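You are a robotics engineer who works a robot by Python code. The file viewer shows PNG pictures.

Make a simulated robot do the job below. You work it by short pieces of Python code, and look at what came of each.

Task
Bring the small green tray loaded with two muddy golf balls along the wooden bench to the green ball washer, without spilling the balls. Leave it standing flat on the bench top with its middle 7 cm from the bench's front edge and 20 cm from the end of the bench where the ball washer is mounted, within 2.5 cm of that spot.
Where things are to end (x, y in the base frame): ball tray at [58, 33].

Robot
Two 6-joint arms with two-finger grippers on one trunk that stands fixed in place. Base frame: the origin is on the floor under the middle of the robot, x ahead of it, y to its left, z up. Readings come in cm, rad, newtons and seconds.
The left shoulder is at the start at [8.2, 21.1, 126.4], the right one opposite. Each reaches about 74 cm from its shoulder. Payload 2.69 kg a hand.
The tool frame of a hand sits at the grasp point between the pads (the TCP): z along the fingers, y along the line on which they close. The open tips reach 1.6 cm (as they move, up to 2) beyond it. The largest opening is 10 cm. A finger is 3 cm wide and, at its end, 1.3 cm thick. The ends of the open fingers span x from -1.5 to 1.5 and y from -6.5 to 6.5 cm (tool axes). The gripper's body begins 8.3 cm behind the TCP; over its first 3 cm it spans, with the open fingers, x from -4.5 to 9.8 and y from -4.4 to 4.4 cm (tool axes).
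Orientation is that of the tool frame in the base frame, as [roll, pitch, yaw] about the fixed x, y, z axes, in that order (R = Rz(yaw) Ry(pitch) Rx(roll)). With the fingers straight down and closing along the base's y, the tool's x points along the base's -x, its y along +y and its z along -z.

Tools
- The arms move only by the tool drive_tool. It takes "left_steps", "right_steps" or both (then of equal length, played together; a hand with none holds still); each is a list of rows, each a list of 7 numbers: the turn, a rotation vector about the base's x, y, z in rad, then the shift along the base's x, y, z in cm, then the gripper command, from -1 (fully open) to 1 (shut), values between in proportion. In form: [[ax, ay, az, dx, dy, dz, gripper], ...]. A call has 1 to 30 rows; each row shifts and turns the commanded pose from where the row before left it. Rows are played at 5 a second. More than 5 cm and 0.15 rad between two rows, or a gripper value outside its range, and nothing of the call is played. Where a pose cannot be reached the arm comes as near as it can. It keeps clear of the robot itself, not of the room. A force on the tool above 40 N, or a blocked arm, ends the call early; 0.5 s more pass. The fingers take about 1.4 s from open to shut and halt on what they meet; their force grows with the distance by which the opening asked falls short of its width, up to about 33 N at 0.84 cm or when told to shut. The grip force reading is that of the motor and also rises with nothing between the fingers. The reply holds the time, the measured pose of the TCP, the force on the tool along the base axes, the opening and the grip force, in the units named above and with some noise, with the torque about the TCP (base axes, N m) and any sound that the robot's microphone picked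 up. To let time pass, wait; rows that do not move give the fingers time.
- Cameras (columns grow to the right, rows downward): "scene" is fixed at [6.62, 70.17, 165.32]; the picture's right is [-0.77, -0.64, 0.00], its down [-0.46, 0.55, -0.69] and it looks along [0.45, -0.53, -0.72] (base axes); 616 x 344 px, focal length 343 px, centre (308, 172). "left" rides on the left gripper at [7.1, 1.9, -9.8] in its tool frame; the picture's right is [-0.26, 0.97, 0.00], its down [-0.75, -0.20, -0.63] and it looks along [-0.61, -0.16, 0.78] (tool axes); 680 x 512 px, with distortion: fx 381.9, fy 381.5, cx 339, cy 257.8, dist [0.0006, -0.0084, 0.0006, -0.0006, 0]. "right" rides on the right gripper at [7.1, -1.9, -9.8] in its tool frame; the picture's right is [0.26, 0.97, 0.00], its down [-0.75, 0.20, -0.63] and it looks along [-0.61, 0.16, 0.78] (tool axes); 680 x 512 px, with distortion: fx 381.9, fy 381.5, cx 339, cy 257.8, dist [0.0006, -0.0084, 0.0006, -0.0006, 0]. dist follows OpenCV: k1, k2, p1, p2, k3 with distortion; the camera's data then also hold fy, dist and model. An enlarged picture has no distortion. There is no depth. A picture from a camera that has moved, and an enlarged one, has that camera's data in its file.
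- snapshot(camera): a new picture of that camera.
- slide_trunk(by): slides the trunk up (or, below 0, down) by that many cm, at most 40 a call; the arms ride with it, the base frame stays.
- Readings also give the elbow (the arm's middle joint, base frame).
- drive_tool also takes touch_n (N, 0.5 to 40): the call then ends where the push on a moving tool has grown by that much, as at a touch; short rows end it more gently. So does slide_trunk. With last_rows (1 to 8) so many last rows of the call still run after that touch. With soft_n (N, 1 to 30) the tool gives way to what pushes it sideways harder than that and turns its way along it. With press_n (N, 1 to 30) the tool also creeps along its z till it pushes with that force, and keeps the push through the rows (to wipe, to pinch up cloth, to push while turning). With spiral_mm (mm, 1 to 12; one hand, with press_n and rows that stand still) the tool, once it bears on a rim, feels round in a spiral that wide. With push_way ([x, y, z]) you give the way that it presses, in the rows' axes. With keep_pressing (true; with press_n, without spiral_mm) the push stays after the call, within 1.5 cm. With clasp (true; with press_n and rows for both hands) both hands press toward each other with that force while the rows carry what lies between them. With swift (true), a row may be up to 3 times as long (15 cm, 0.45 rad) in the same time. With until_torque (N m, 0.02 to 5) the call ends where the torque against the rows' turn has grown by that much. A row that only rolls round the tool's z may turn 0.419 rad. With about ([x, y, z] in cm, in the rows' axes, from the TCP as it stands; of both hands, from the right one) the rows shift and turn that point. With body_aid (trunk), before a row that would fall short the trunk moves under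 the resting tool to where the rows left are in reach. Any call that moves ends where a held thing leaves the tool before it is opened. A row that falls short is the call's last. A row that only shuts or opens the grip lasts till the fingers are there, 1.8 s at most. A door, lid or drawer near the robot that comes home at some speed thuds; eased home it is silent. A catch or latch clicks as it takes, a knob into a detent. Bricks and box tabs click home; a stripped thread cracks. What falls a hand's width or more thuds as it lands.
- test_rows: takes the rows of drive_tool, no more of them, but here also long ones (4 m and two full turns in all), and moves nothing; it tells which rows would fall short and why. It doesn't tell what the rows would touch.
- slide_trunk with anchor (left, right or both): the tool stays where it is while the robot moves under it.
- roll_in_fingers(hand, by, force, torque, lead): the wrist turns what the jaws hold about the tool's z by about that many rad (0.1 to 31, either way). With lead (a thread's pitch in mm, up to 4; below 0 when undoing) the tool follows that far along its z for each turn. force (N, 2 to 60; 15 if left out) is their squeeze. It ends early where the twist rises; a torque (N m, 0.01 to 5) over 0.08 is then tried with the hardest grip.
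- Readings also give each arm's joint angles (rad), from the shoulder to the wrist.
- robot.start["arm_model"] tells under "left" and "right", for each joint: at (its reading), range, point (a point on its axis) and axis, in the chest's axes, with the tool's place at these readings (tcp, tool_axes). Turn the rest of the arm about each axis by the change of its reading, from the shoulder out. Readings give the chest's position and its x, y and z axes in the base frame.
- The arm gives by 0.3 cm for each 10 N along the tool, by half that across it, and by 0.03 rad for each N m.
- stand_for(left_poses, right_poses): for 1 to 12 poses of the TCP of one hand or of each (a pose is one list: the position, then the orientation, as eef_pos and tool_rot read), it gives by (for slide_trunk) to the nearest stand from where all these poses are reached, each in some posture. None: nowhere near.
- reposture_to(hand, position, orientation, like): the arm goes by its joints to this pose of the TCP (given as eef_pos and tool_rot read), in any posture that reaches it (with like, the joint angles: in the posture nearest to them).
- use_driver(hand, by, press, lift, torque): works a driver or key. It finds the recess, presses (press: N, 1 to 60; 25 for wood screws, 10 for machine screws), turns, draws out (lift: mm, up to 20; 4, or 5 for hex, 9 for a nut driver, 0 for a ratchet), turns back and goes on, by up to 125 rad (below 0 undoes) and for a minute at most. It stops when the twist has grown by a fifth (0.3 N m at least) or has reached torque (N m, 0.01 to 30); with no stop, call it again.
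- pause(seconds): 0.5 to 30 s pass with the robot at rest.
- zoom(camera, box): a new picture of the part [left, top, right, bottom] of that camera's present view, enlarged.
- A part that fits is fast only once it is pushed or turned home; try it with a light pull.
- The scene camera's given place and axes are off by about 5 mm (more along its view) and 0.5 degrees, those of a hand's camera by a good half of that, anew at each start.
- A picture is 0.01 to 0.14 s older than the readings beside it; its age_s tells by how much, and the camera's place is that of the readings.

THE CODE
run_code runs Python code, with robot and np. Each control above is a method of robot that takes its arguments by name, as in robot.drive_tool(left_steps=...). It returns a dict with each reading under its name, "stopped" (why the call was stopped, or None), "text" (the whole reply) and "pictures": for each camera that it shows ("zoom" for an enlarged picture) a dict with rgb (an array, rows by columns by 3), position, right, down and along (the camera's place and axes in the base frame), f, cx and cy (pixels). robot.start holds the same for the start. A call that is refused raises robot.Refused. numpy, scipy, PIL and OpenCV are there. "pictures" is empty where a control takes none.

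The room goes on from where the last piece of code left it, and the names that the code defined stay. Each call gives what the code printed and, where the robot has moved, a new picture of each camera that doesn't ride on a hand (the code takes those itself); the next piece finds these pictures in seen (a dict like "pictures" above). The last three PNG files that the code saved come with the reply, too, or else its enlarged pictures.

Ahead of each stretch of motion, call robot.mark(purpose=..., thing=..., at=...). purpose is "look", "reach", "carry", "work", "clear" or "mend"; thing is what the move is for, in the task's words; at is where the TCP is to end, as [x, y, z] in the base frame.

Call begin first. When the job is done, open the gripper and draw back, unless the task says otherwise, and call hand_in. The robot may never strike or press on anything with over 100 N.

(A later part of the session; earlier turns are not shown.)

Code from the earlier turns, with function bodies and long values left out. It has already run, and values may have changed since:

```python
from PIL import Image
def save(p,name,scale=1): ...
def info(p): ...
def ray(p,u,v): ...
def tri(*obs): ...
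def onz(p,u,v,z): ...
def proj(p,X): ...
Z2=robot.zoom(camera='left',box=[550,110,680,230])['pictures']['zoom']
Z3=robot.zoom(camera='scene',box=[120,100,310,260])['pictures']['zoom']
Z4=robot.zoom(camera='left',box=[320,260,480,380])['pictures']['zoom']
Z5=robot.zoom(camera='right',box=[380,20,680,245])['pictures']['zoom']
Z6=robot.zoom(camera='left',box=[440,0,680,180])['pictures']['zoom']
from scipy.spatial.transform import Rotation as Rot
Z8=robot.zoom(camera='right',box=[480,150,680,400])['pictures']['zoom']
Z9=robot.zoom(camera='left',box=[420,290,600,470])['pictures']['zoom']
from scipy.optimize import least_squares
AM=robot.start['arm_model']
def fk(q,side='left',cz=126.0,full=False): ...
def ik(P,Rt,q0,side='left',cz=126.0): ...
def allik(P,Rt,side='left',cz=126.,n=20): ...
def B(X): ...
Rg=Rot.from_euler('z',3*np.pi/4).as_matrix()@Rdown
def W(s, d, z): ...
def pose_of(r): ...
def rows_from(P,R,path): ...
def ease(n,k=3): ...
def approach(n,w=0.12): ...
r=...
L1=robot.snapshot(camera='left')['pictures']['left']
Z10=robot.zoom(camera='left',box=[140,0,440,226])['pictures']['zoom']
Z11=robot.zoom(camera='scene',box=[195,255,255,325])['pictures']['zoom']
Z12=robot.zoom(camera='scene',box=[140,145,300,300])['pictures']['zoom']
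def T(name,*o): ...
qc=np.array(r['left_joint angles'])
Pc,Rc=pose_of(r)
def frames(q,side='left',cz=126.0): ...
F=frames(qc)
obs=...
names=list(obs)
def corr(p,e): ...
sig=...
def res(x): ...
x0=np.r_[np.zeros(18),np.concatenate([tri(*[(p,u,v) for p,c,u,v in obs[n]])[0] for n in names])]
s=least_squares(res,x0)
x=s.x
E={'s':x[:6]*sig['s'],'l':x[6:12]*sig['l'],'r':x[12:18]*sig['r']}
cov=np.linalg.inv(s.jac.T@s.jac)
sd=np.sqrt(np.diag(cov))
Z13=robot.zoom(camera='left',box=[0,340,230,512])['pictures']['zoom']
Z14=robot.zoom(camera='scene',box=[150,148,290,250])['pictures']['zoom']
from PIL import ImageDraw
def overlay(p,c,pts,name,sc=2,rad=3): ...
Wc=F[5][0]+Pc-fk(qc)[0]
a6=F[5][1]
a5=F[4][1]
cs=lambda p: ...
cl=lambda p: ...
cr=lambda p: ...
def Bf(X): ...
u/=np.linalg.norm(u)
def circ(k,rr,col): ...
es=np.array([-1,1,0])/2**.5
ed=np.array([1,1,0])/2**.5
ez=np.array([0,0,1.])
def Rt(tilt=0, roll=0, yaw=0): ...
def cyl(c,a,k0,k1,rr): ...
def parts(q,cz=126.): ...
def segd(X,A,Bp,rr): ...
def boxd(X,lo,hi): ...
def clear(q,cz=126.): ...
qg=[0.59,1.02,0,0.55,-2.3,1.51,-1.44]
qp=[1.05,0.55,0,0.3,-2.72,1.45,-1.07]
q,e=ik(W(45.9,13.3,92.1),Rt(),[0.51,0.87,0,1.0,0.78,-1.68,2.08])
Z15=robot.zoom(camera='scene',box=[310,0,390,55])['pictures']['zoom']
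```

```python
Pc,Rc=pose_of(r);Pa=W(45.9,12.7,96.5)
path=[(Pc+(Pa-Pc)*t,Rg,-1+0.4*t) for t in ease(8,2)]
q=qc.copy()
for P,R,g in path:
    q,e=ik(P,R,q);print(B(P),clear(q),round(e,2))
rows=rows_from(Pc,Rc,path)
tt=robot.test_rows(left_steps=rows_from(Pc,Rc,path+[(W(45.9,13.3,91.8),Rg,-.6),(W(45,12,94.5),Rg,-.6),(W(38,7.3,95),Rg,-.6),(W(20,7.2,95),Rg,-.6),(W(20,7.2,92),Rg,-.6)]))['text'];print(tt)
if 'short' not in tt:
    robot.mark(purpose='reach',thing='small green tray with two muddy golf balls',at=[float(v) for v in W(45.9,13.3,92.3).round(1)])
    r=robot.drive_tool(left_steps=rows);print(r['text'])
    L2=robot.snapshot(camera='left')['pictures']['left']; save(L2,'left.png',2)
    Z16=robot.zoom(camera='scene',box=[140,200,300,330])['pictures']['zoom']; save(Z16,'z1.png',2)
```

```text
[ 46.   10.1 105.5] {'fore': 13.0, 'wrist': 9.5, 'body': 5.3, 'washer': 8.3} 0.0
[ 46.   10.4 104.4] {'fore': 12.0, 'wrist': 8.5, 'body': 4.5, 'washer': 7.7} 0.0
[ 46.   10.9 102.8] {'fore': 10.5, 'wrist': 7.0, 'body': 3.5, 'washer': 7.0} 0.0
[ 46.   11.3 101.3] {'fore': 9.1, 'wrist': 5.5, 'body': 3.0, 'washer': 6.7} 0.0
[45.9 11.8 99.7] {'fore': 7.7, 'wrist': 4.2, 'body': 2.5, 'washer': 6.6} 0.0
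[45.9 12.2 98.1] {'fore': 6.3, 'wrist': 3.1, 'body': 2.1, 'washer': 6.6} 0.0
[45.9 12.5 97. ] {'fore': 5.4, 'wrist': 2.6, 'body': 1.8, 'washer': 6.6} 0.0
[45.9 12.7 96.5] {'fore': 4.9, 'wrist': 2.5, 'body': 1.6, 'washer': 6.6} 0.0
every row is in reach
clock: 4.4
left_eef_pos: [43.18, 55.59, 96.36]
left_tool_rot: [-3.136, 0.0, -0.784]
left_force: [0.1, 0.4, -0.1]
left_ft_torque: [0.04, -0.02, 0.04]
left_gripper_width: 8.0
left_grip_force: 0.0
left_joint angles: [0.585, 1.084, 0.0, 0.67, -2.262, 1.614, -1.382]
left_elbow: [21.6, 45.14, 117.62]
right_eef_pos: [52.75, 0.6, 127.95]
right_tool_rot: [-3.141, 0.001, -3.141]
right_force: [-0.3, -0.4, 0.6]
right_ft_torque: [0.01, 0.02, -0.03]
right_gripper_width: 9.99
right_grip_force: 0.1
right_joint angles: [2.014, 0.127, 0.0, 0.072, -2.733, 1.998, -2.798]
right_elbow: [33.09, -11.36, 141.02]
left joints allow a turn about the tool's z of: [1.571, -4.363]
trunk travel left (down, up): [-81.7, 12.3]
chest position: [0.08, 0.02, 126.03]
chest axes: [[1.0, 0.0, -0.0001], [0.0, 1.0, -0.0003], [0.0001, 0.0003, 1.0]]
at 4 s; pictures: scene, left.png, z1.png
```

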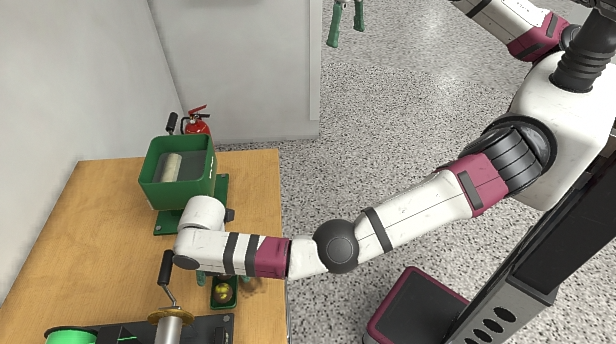

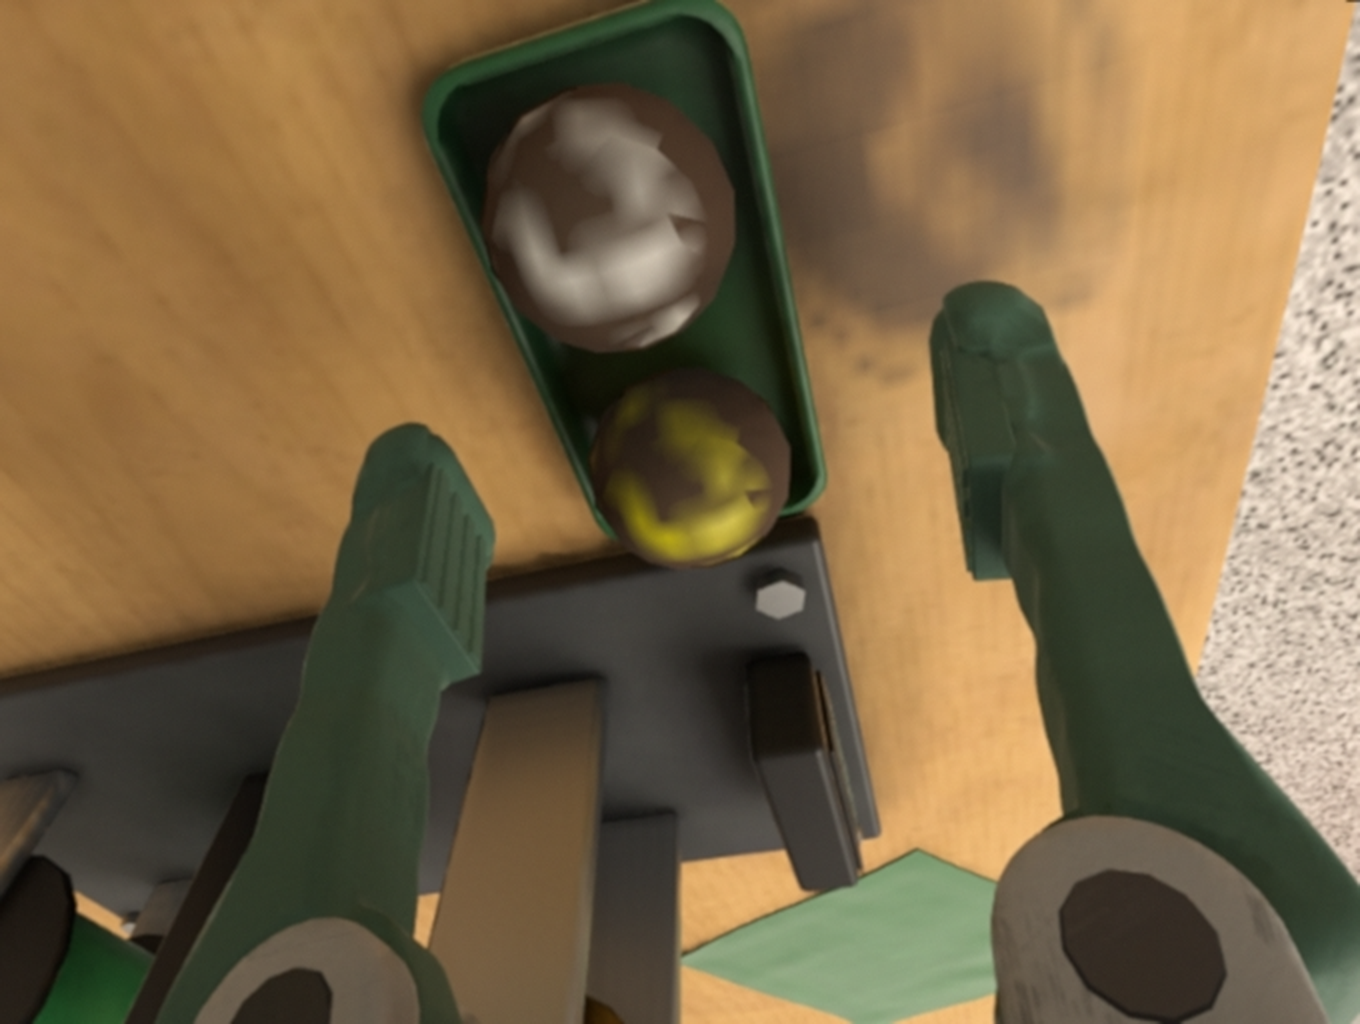

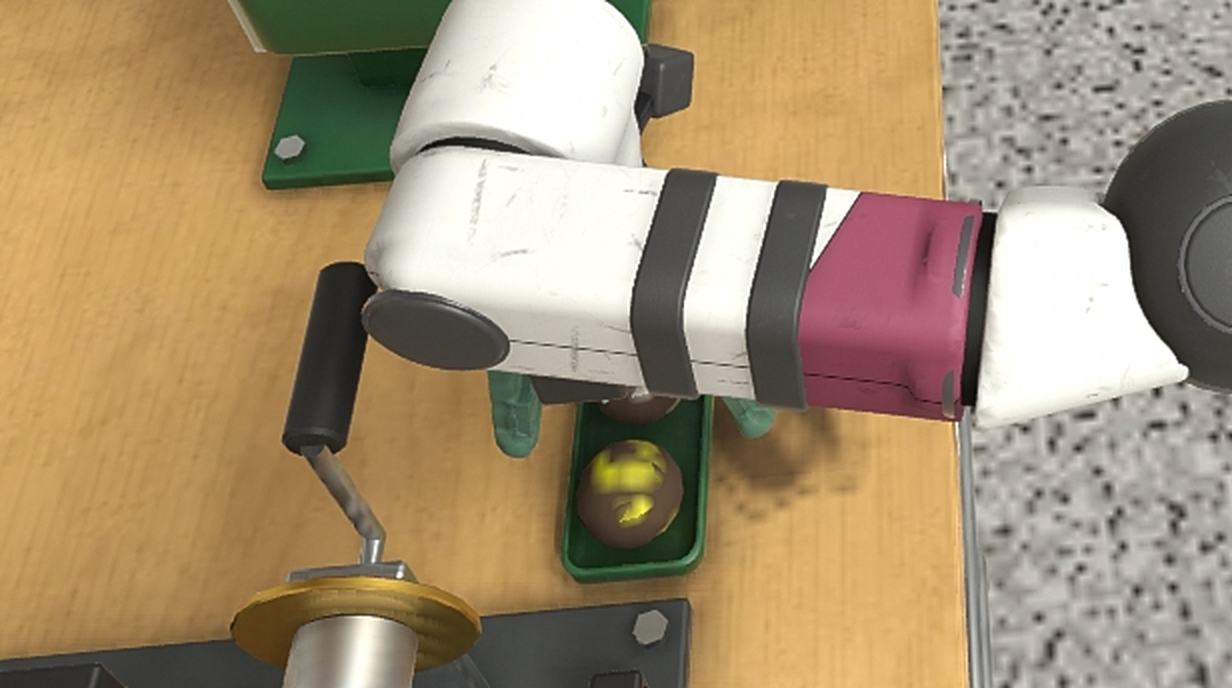

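```python
obs['bolt'].append((L2,'l',780.5/2,599/2))
obs['wtip'].append((L2,'l',668/2,214/2))
obs['ytip'].append((L2,'l',745/2,491/2))
obs['cloth1']=[(L1,'l',818/2,679/2),(L2,'l',917/2,849/2)]
obs['cloth2']=[(L1,'l',634/2,803/2),(L2,'l',679/2,960/2)]
obs['platecorner']=[(L1,'l',780/2,656/2),(L2,'l',879/2,834/2)]
obs['spot']=[(Z10,'l',1003/2,571/2),(L2,'l',864/2,362/2),(Z11,'s',873/2,389/2)]
obs['spot'].pop()
names=list(obs)
x0=np.r_[np.zeros(18),np.concatenate([tri(*[(p,u,v) for p,c,u,v in obs[n]])[0] for n in names])]
s=least_squares(res,x0,loss='soft_l1',f_scale=1.5);x=s.x;E={'s':x[:6]*sig['s'],'l':x[6:12]*sig['l'],'r':x[12:18]*sig['r']}
sd=np.sqrt(np.diag(np.linalg.inv(s.jac.T@s.jac)))
print(x[:18].round(2),np.abs(s.fun[18:]).max(),s.cost)
for i,n in enumerate(names): print(n,Bf(x[18+3*i:21+3*i]).round(2),sd[18+3*i:21+3*i].round(2))
for z in (91.5,91.8,92.1):
    print('rim z',z)
    print(' L1 back',[Bf(onz(cl(Z10),a/2,b/2,z))[:2].round(2) for a,b in [(318,215),(590,830)]],'front',[Bf(onz(cl(Z10),a/2,b/2,z))[:2].round(2) for a,b in [(766,85),(947,735)]],'ends',[Bf(onz(cl(Z10),a/2,b/2,z))[:2].round(2) for a,b in [(380,90),(890,822)]])
    print(' L2 back',[Bf(onz(cl(L2),a/2,b/2,z))[:2].round(2) for a,b in [(429,145),(590,510)]],'front',[Bf(onz(cl(L2),a/2,b/2,z))[:2].round(2) for a,b in [(750,62),(824,465)]],'ends',[Bf(onz(cl(L2),a/2,b/2,z))[:2].round(2) for a,b in [(480,55),(790,514)]])
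Pc,Rc=pose_of(r);print('TCP',Bf(Pc))
for z in (98.0,98.5): print('pad top corners',[Bf(onz(cl(L2),a/2,b/2,z)).round(2) for a,b in [(420,586),(480,672),(968,462),(975,578)]])
```

```text
[-0.07  0.96 -0.64 -0.47 -0.44  0.15 -0.71  1.02  0.43 -0.42 -0.43  0.46
 -0.22  0.01  0.3  -0.07 -0.24 -0.16] 3.6521151443936115 21.25088574943383
corner [-0.22  0.12 90.16] [0.33 0.18 0.44]
boltfar [11.78 16.59 91.71] [0.4  0.17 0.44]
boltnear [29.36 16.42 92.07] [0.26 0.17 0.37]
bolt [53.87 12.32 91.86] [0.09 0.1  0.29]
ytip [48.34 12.27 94.09] [0.11 0.11 0.3 ]
wtip [42.89 12.37 93.72] [0.11 0.11 0.33]
wtip2 [44.95 13.44 94.1 ] [0.11 0.11 0.33]
ytip2 [50.33 13.46 94.04] [0.14 0.14 0.34]
yellow [48.59 13.42 92.74] [0.1  0.11 0.32]
white [43.18 13.48 92.76] [0.11 0.11 0.33]
H [ 17.05  16.32 104.45] [0.31 0.17 0.34]
upright [ 56.41  17.97 105.31] [0.12 0.16 0.27]
cloth1 [71.94  9.53 90.05] [0.24 0.21 0.31]
cloth2 [80.99 22.39 89.96] [0.27 0.39 0.33]
platecorner [68.45 10.99 91.01] [0.2  0.19 0.3 ]
spot [48.74  9.17 89.54] [0.12 0.1  0.35]
rim z 91.5
 L1 back [array([41.42, 16.36]), array([50.3 , 16.27])] front [array([41.58, 10.54]), array([50.23, 10.51])] ends [array([40.4 , 15.02]), array([51.4 , 11.72])]
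 L2 back [array([41.32, 16.38]), array([49.95, 16.35])] front [array([41.52, 10.61]), array([50.06, 10.59])] ends [array([40.26, 14.92]), array([51.32, 11.61])]
rim z 91.8
 L1 back [array([41.39, 16.26]), array([50.16, 16.17])] front [array([41.55, 10.51]), array([50.1 , 10.47])] ends [array([40.39, 14.93]), array([51.24, 11.67])]
 L2 back [array([41.27, 16.27]), array([49.73, 16.24])] front [array([41.46, 10.62]), array([49.82, 10.59])] ends [array([40.24, 14.84]), array([51.07, 11.6 ])]
rim z 92.1
 L1 back [array([41.37, 16.16]), array([50.01, 16.07])] front [array([41.52, 10.48]), array([49.96, 10.44])] ends [array([40.37, 14.86]), array([51.1 , 11.63])]
 L2 back [array([41.22, 16.16]), array([49.51, 16.14])] front [array([41.42, 10.63]), array([49.6, 10.6])] ends [array([40.22, 14.76]), array([50.82, 11.59])]
TCP [46.1104332  12.84813021 96.36      ]
pad top corners [array([45.88, 16.96, 98.  ]), array([47.96, 16.93, 98.  ]), array([45.62,  8.99, 98.  ]), array([47.79,  8.96, 98.  ])]
pad top corners [array([45.47, 16.6 , 98.5 ]), array([47.41, 16.57, 98.5 ]), array([45.22,  9.13, 98.5 ]), array([47.26,  9.09, 98.5 ])]
at 4 s; pictures: none, as the robot has not moved
```

```python
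Pg=W(45.8,13.37,92.15)
robot.mark(purpose='reach',thing='small green tray with two muddy golf balls',at=[float(v) for v in Pg.round(1)])
dz=np.array([.45,.5,.5,.5,.5,.5,.45,.35,.25,.2]);ts=np.cumsum(dz)/dz.sum()
path=[(Pc+(Pg-Pc)*t,Rg,-0.6) for t in ts]
r=robot.drive_tool(left_steps=rows_from(Pc,Rc,path),touch_n=4);print(r['text']);print(Bf(r['left_eef_pos']))
L3=robot.snapshot(camera='left')['pictures']['left']; save(L3,'left.png',2)
Z16=robot.zoom(camera='scene',box=[140,210,300,340])['pictures']['zoom']; save(Z16,'z1.png',2)
```

```text
clock: 6.8
left_eef_pos: [43.77, 55.56, 92.28]
left_tool_rot: [3.139, 0.002, -0.785]
left_force: [-0.3, -0.4, -0.4]
left_ft_torque: [0.01, 0.03, 0.03]
left_gripper_width: 8.0
left_grip_force: 0.0
left_joint angles: [0.654, 1.005, 0.0, 0.452, -2.34, 1.482, -1.48]
left_elbow: [24.11, 43.68, 116.56]
right_eef_pos: [52.78, 0.58, 127.94]
right_tool_rot: [-3.141, 0.001, -3.141]
right_force: [0.5, 0.1, -0.5]
right_ft_torque: [0.01, 0.02, -0.01]
right_gripper_width: 9.99
right_grip_force: 0.0
right_joint angles: [2.014, 0.127, 0.0, 0.07, -2.733, 1.997, -2.798]
right_elbow: [33.09, -11.36, 141.02]
left joints allow a turn about the tool's z of: [1.396, -4.363]
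trunk travel left (down, up): [-81.7, 12.3]
chest position: [0.11, 0.01, 126.03]
chest axes: [[1.0, 0.0, -0.0004], [0.0, 1.0, -0.0002], [0.0004, 0.0002, 1.0]]
[45.672027   13.24411001 92.28      ]
at 7 s; pictures: scene, left.png, z1.png
```

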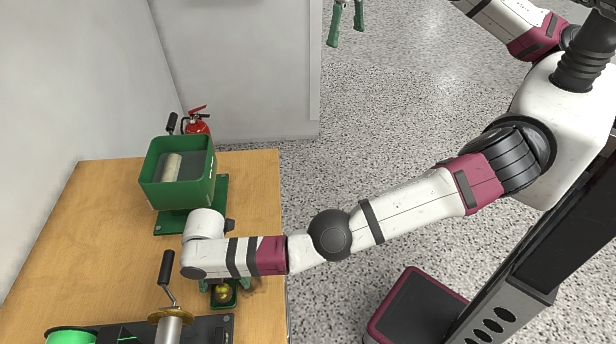

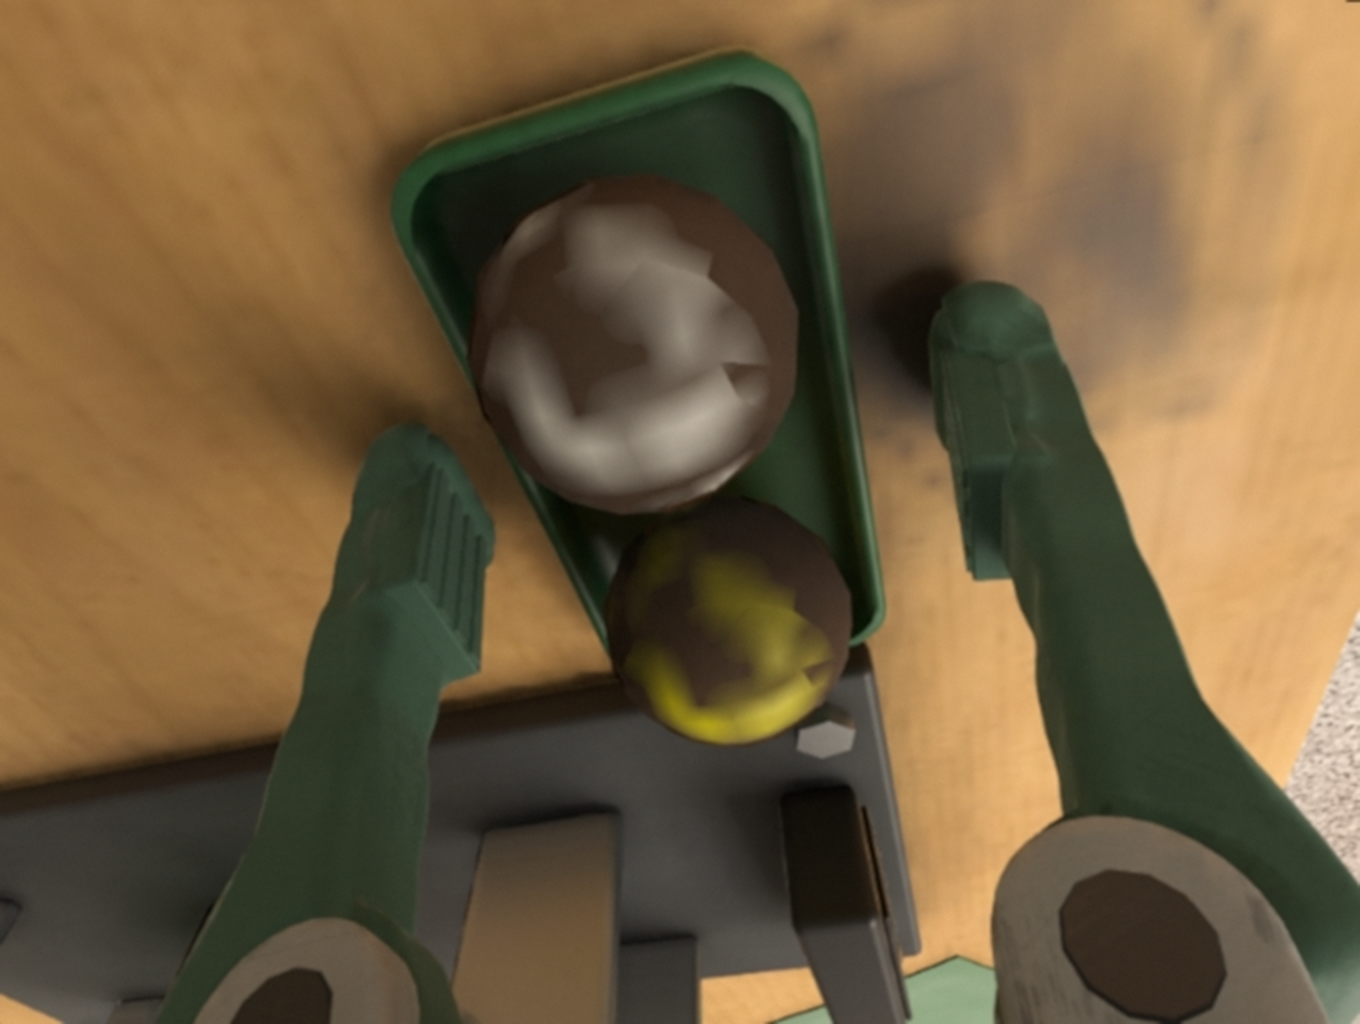

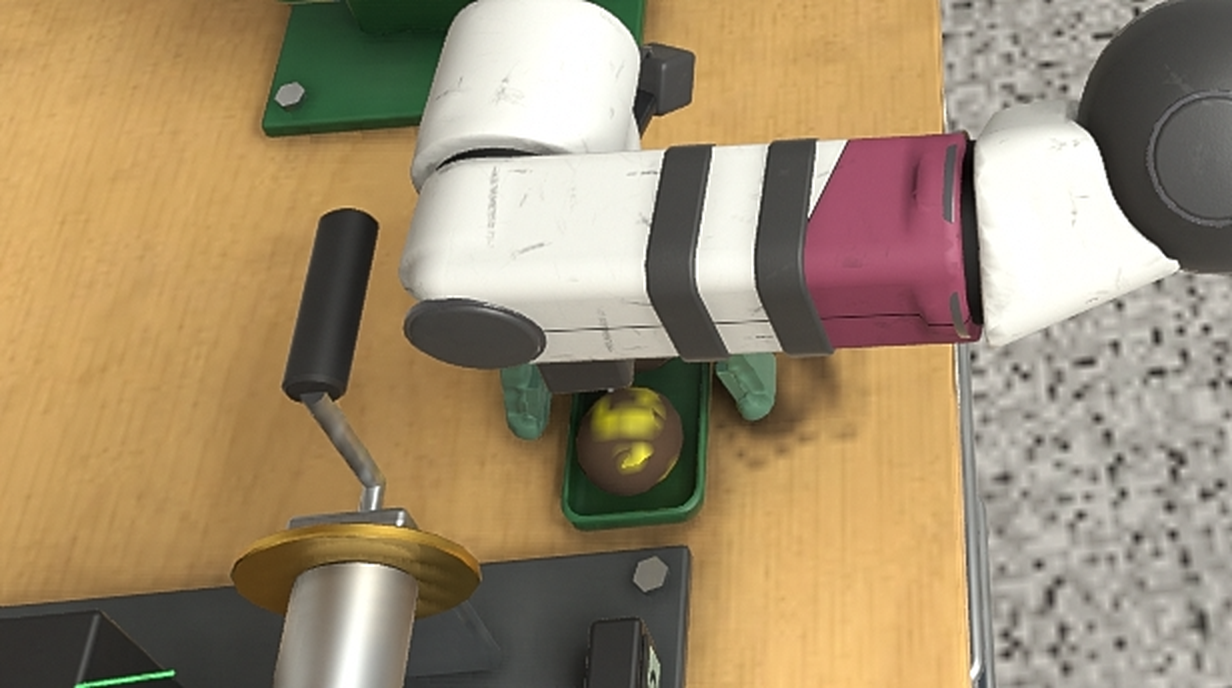

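```python
sh=(ed*0.12+es*0.1-ez*0.2)/3
rows=[[0,0,0,*map(float,sh),g] for g in (-0.45,-0.32,-0.2)]+[[0,0,0,0,0,0,-0.11],[0,0,0,0,0,0,-0.02],[0,0,0,0,0,0,-0.02]]
r=robot.drive_tool(left_steps=rows);print(r['text']);print(Bf(r['left_eef_pos']))
L4=robot.snapshot(camera='left')['pictures']['left']; save(L4,'left.png',2)
Z17=robot.zoom(camera='scene',box=[195,255,255,325])['pictures']['zoom']; save(Z17,'z1.png',2)
```

```text
clock: 9.4
left_eef_pos: [43.99, 55.74, 92.29]
left_tool_rot: [3.139, 0.002, -0.785]
left_force: [-0.4, -0.7, 0.6]
left_mean force: [-0.24, -0.52, 0.52]
left_ft_torque: [0.0, -0.01, 0.04]
left_gripper_width: 5.79
left_grip_force: 21.5
left_joint angles: [0.67, 1.004, 0.0, 0.426, -2.349, 1.471, -1.492]
left_elbow: [24.0, 43.46, 117.06]
right_eef_pos: [52.74, 0.58, 127.95]
right_tool_rot: [-3.141, 0.001, -3.141]
right_force: [0.8, -0.2, 0.1]
right_mean force: [0.14, 0.2, -0.14]
right_ft_torque: [-0.02, 0.01, -0.02]
right_gripper_width: 9.99
right_grip_force: 0.1
right_joint angles: [2.014, 0.127, 0.0, 0.07, -2.733, 1.997, -2.798]
right_elbow: [33.09, -11.36, 141.02]
left joints allow a turn about the tool's z of: [1.396, -4.363]
trunk travel left (down, up): [-81.7, 12.3]
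chest position: [0.07, 0.01, 126.03]
chest axes: [[1.0, 0.0, 0.0], [0.0, 1.0, -0.0001], [0.0, 0.0001, 1.0]]
[45.64374273 13.52695272 92.29      ]
at 9 s; pictures: scene, left.png, z1.png
```

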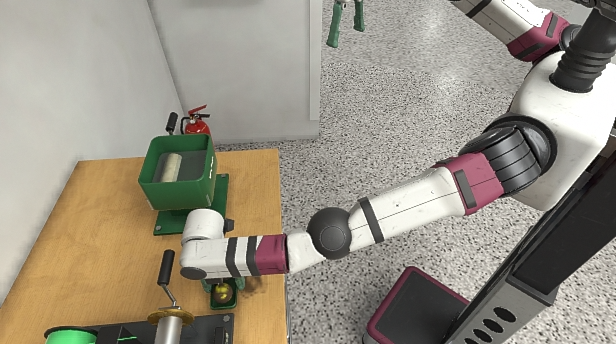

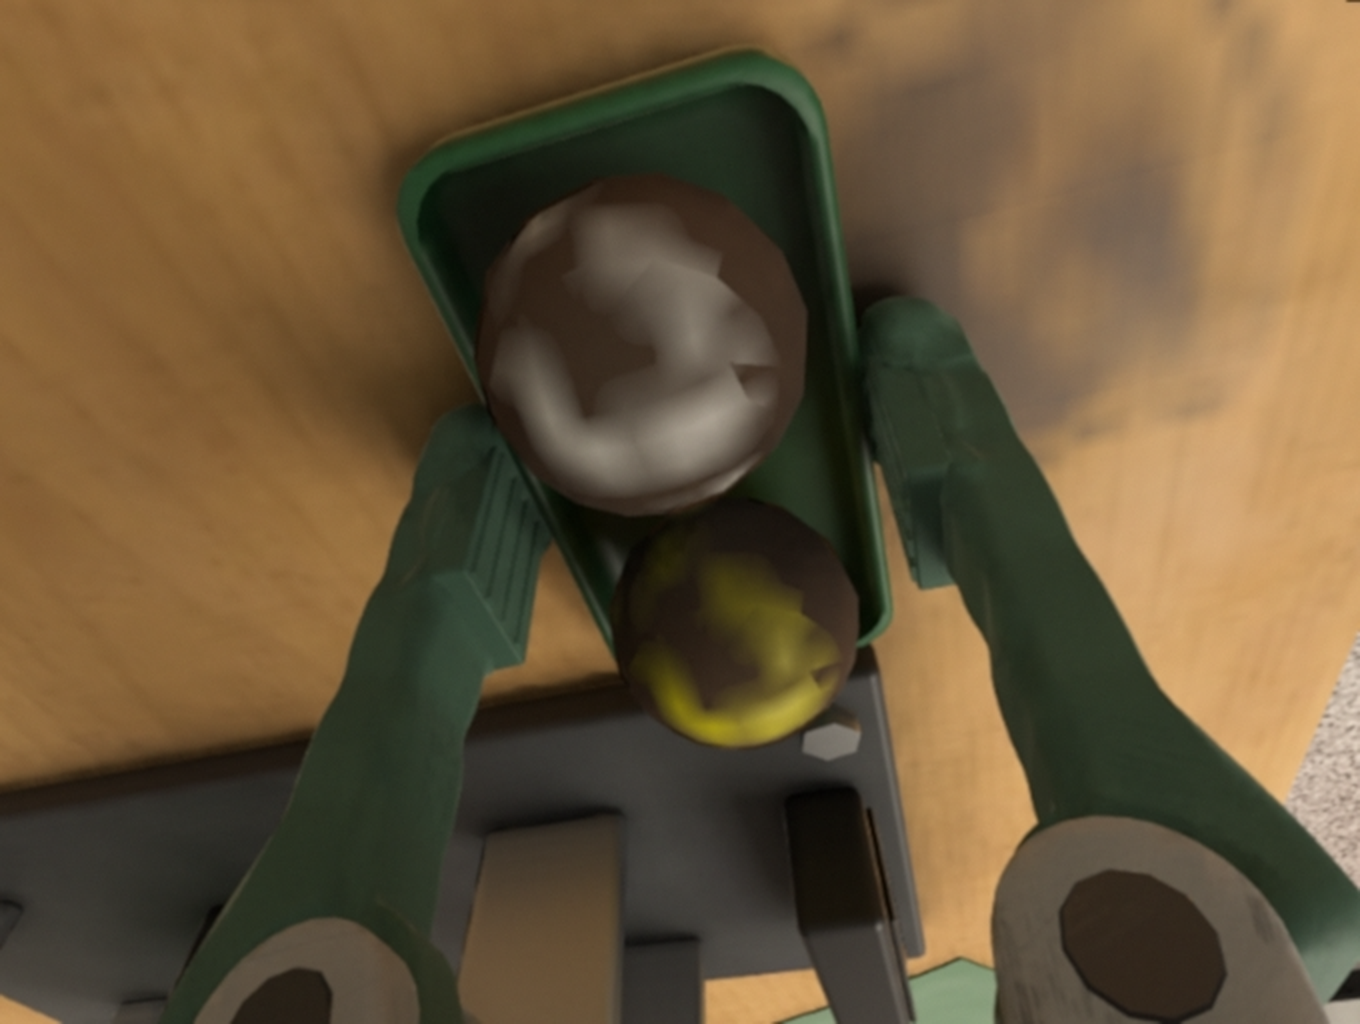

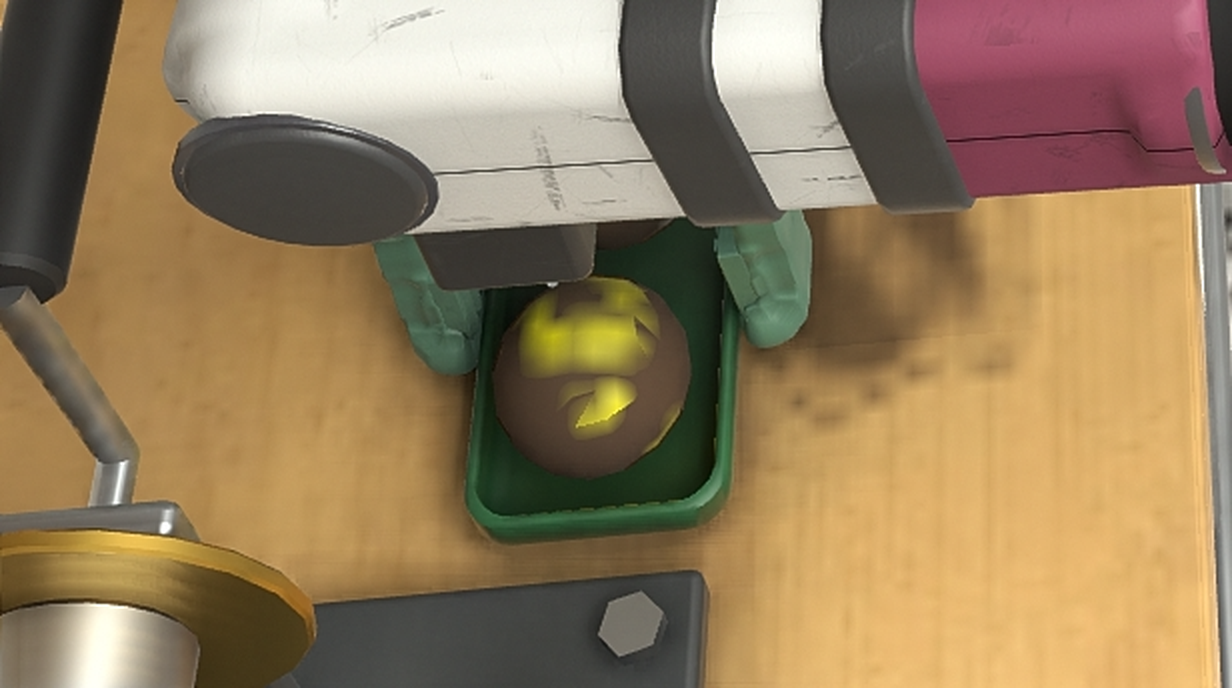

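```python
G=-0.02
Pgrasp,Rgrasp=pose_of(r)
Pend=np.array([57.9,32.9,92.29])
robot.mark(purpose='carry',thing='small green tray with two muddy golf balls',at=[float(v) for v in Pend.round(1)])
rows=[[0,0,0,*map(float,-es*a-ed*b+ez*c),G] for a,b,c in [(0,0,.25),(0.02,.05,.5),(.1,.2,.7),(.2,.4,.65),(.25,.45,.45),(.2,.3,.2)]]
r=robot.drive_tool(left_steps=rows);print(r['text']);print(Bf(r['left_eef_pos']))
L5=robot.snapshot(camera='left')['pictures']['left']; save(L5,'left.png',2)
Z17=robot.zoom(camera='scene',box=[195,245,255,315])['pictures']['zoom']; save(Z17,'z1.png',2)
```

```text
clock: 11.1
left_eef_pos: [43.52, 54.18, 94.82]
left_tool_rot: [3.139, 0.002, -0.785]
left_force: [1.0, 0.2, -2.1]
left_ft_torque: [0.01, 0.03, -0.05]
left_gripper_width: 5.79
left_grip_force: 21.2
left_joint angles: [0.567, 1.045, 0.0, 0.702, -2.272, 1.606, -1.346]
left_elbow: [21.5, 44.51, 116.56]
right_eef_pos: [52.72, 0.61, 128.03]
right_tool_rot: [-3.141, 0.001, -3.141]
right_force: [-1.0, -0.3, -0.1]
right_ft_torque: [0.0, -0.04, 0.01]
right_gripper_width: 9.99
right_grip_force: 0.1
right_joint angles: [2.014, 0.127, 0.0, 0.07, -2.733, 1.997, -2.798]
right_elbow: [33.09, -11.36, 141.02]
left joints allow a turn about the tool's z of: [1.571, -4.363]
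trunk travel left (down, up): [-81.7, 12.3]
chest position: [0.09, 0.05, 126.03]
chest axes: [[1.0, 0.0, -0.0003], [0.0, 1.0, -0.0005], [0.0003, 0.0005, 1.0]]
[44.87299633 12.09152596 94.82      ]
at 11 s; pictures: scene, left.png, z1.png
```

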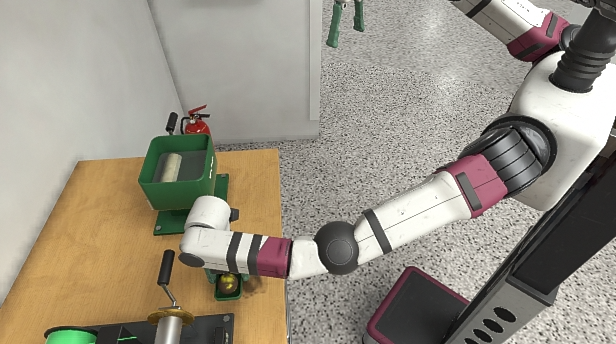

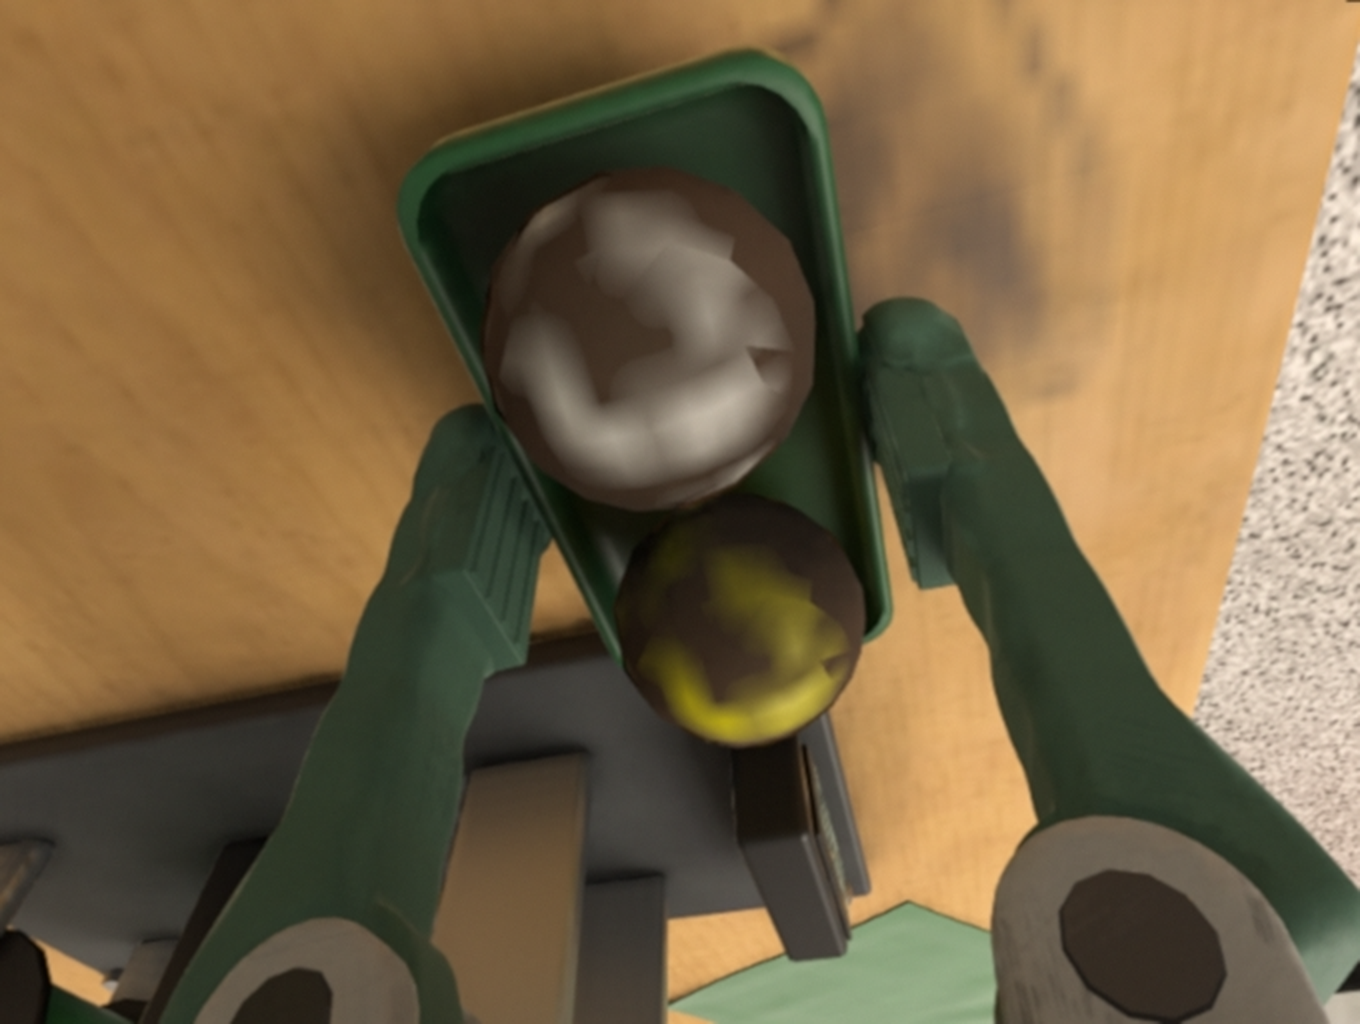

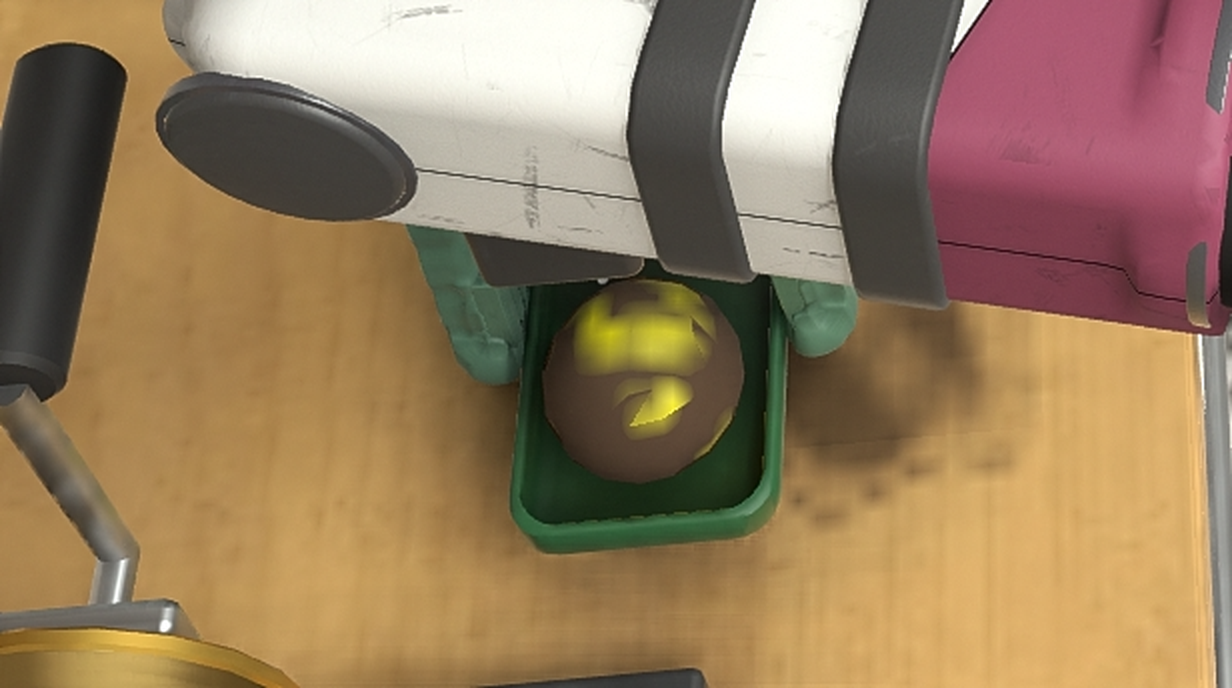

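```python
Pc,Rc=pose_of(r)
C=[Pc,W(39,7.2,95.6),W(29,7.0,95.6),Pend+[0,0,1.5]]
n=22;u_=np.arange(1,n+1)/n;ts=0.5-0.5*np.cos(np.pi*u_)
bez=lambda t:(1-t)**3*C[0]+3*t*(1-t)**2*C[1]+3*t*t*(1-t)*C[2]+t**3*C[3]
path=[(bez(t),Rc,G) for t in ts];q=np.array(r['left_joint angles']);mn=99
for P,R,g in path:
    q,e=ik(P,R,q);c=clear(q);mn=min(mn,*c.values());print(B(P),c,q.round(2),round(e,2))
tt=robot.test_rows(left_steps=rows_from(Pc,Rc,path+[(Pend-[0,0,.4],Rc,G)]))['text'];print(tt,mn)
if 'short' not in tt and mn>2.0:
    r=robot.drive_tool(left_steps=rows_from(Pc,Rc,path));print(r['text']);print(Bf(r['left_eef_pos']))
    L6=robot.snapshot(camera='left')['pictures']['left']; save(L6,'left.png',2)
    Z18=robot.zoom(camera='scene',box=[180,130,320,240])['pictures']['zoom']; save(Z18,'z1.png',2)
    R1=robot.zoom(camera='right',box=[380,20,680,245])['pictures']['zoom']; save(R1,'right.png')
```

```text
[44.8 12.  94.8] {'fore': 4.0, 'wrist': 3.4, 'body': 2.5, 'washer': 5.5} [ 0.56  1.04  0.    0.71 -2.27  1.61 -1.34] 0.0
[44.5 11.8 94.9] {'fore': 4.1, 'wrist': 3.8, 'body': 2.7, 'washer': 5.2} [ 0.56  1.04  0.    0.73 -2.27  1.61 -1.33] 0.0
[44.1 11.5 94.9] {'fore': 4.3, 'wrist': 4.3, 'body': 3.0, 'washer': 4.7} [ 0.55  1.04  0.    0.76 -2.27  1.62 -1.3 ] 0.0
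[43.4 11.  95. ] {'fore': 4.5, 'wrist': 5.0, 'body': 3.4, 'washer': 4.2} [ 0.54  1.03  0.    0.8  -2.26  1.64 -1.27] 0.0
[42.5 10.5 95.1] {'fore': 4.8, 'wrist': 5.8, 'body': 4.0, 'washer': 3.5} [ 0.53  1.02  0.    0.85 -2.26  1.66 -1.23] 0.0
[41.5 10.  95.1] {'fore': 5.1, 'wrist': 6.9, 'body': 4.8, 'washer': 2.9} [ 0.53  1.01  0.    0.89 -2.27  1.67 -1.2 ] 0.0
[40.2  9.4 95.2] {'fore': 5.6, 'wrist': 8.0, 'body': 5.8, 'washer': 2.6} [ 0.53  0.99  0.    0.93 -2.29  1.69 -1.16] 0.0
[38.8  8.9 95.3] {'fore': 6.2, 'wrist': 9.4, 'body': 7.0, 'washer': 3.0} [ 0.55  0.96  0.    0.96 -2.31  1.71 -1.12] 0.0
[37.2  8.4 95.3] {'fore': 7.1, 'wrist': 10.8, 'body': 8.4, 'washer': 3.4} [ 0.57  0.93  0.    0.98 -2.33  1.73 -1.09] 0.0
[35.4  8.  95.3] {'fore': 8.3, 'wrist': 12.3, 'body': 10.0, 'washer': 3.8} [ 0.59  0.89  0.    0.99 -2.37  1.75 -1.06] 0.0
[33.6  7.7 95.3] {'fore': 9.7, 'wrist': 13.9, 'body': 11.6, 'washer': 4.1} [ 0.63  0.85  0.    0.98 -2.41  1.76 -1.04] 0.0
[31.7  7.5 95.2] {'fore': 11.2, 'wrist': 15.6, 'body': 13.3, 'washer': 4.4} [ 0.67  0.81  0.    0.96 -2.45  1.77 -1.03] 0.0
[29.8  7.3 95.1] {'fore': 12.8, 'wrist': 17.2, 'body': 15.0, 'washer': 4.5} [ 0.71  0.77  0.    0.93 -2.5   1.76 -1.02] 0.0
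[27.9  7.2 94.9] {'fore': 14.3, 'wrist': 18.8, 'body': 16.7, 'washer': 4.6} [ 0.75  0.73  0.    0.88 -2.54  1.75 -1.01] 0.0
[26.1  7.2 94.8] {'fore': 15.8, 'wrist': 20.4, 'body': 18.3, 'washer': 4.7} [ 0.8   0.69  0.    0.82 -2.58  1.73 -1.01] 0.0
[24.5  7.2 94.6] {'fore': 17.1, 'wrist': 21.8, 'body': 19.8, 'washer': 4.7} [ 0.84  0.65  0.    0.76 -2.62  1.7  -1.01] 0.0
[23.1  7.2 94.4] {'fore': 18.3, 'wrist': 23.1, 'body': 21.1, 'washer': 4.7} [ 0.89  0.62  0.    0.68 -2.65  1.67 -1.02] 0.0
[21.9  7.2 94.2] {'fore': 19.3, 'wrist': 24.1, 'body': 22.3, 'washer': 4.7} [ 0.93  0.6   0.    0.6  -2.68  1.63 -1.02] 0.0
[20.9  7.2 94. ] {'fore': 20.1, 'wrist': 25.0, 'body': 23.2, 'washer': 4.7} [ 0.98  0.58  0.    0.52 -2.7   1.59 -1.03] 0.0
[20.2  7.2 93.9] {'fore': 20.7, 'wrist': 25.6, 'body': 23.8, 'washer': 4.7} [ 1.01  0.56  0.    0.45 -2.71  1.56 -1.04] 0.0
[19.8  7.2 93.8] {'fore': 21.1, 'wrist': 26.0, 'body': 24.2, 'washer': 4.7} [ 1.04  0.56  0.    0.4  -2.72  1.53 -1.05] 0.0
[19.7  7.2 93.8] {'fore': 21.2, 'wrist': 26.1, 'body': 24.4, 'washer': 4.6} [ 1.05  0.55  0.    0.38 -2.72  1.52 -1.05] 0.0
every row is in reach 2.5
clock: 15.7
left_eef_pos: [57.83, 32.99, 93.77]
left_tool_rot: [3.139, 0.002, -0.785]
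left_force: [-0.2, 0.8, -1.5]
left_ft_torque: [0.0, -0.03, -0.03]
left_gripper_width: 5.79
left_grip_force: 21.3
left_joint angles: [1.035, 0.553, 0.0, 0.412, -2.721, 1.538, -1.038]
left_elbow: [33.86, 31.52, 117.73]
right_eef_pos: [52.74, 0.59, 128.02]
right_tool_rot: [-3.141, 0.001, -3.141]
right_force: [0.2, -0.7, 0.7]
right_ft_torque: [-0.02, 0.02, 0.0]
right_gripper_width: 9.99
right_grip_force: 0.0
right_joint angles: [2.016, 0.127, 0.0, 0.07, -2.733, 1.997, -2.798]
right_elbow: [33.09, -11.36, 141.02]
left joints allow a turn about the tool's z of: [1.92, -4.014]
trunk travel left (down, up): [-81.7, 12.3]
chest position: [0.11, 0.02, 126.03]
chest axes: [[1.0, 0.0, -0.0004], [0.0, 1.0, -0.0002], [0.0004, 0.0002, 1.0]]
[19.7707056  7.2266313 93.77     ]
at 16 s; pictures: scene, left.png, z1.png, right.png
```

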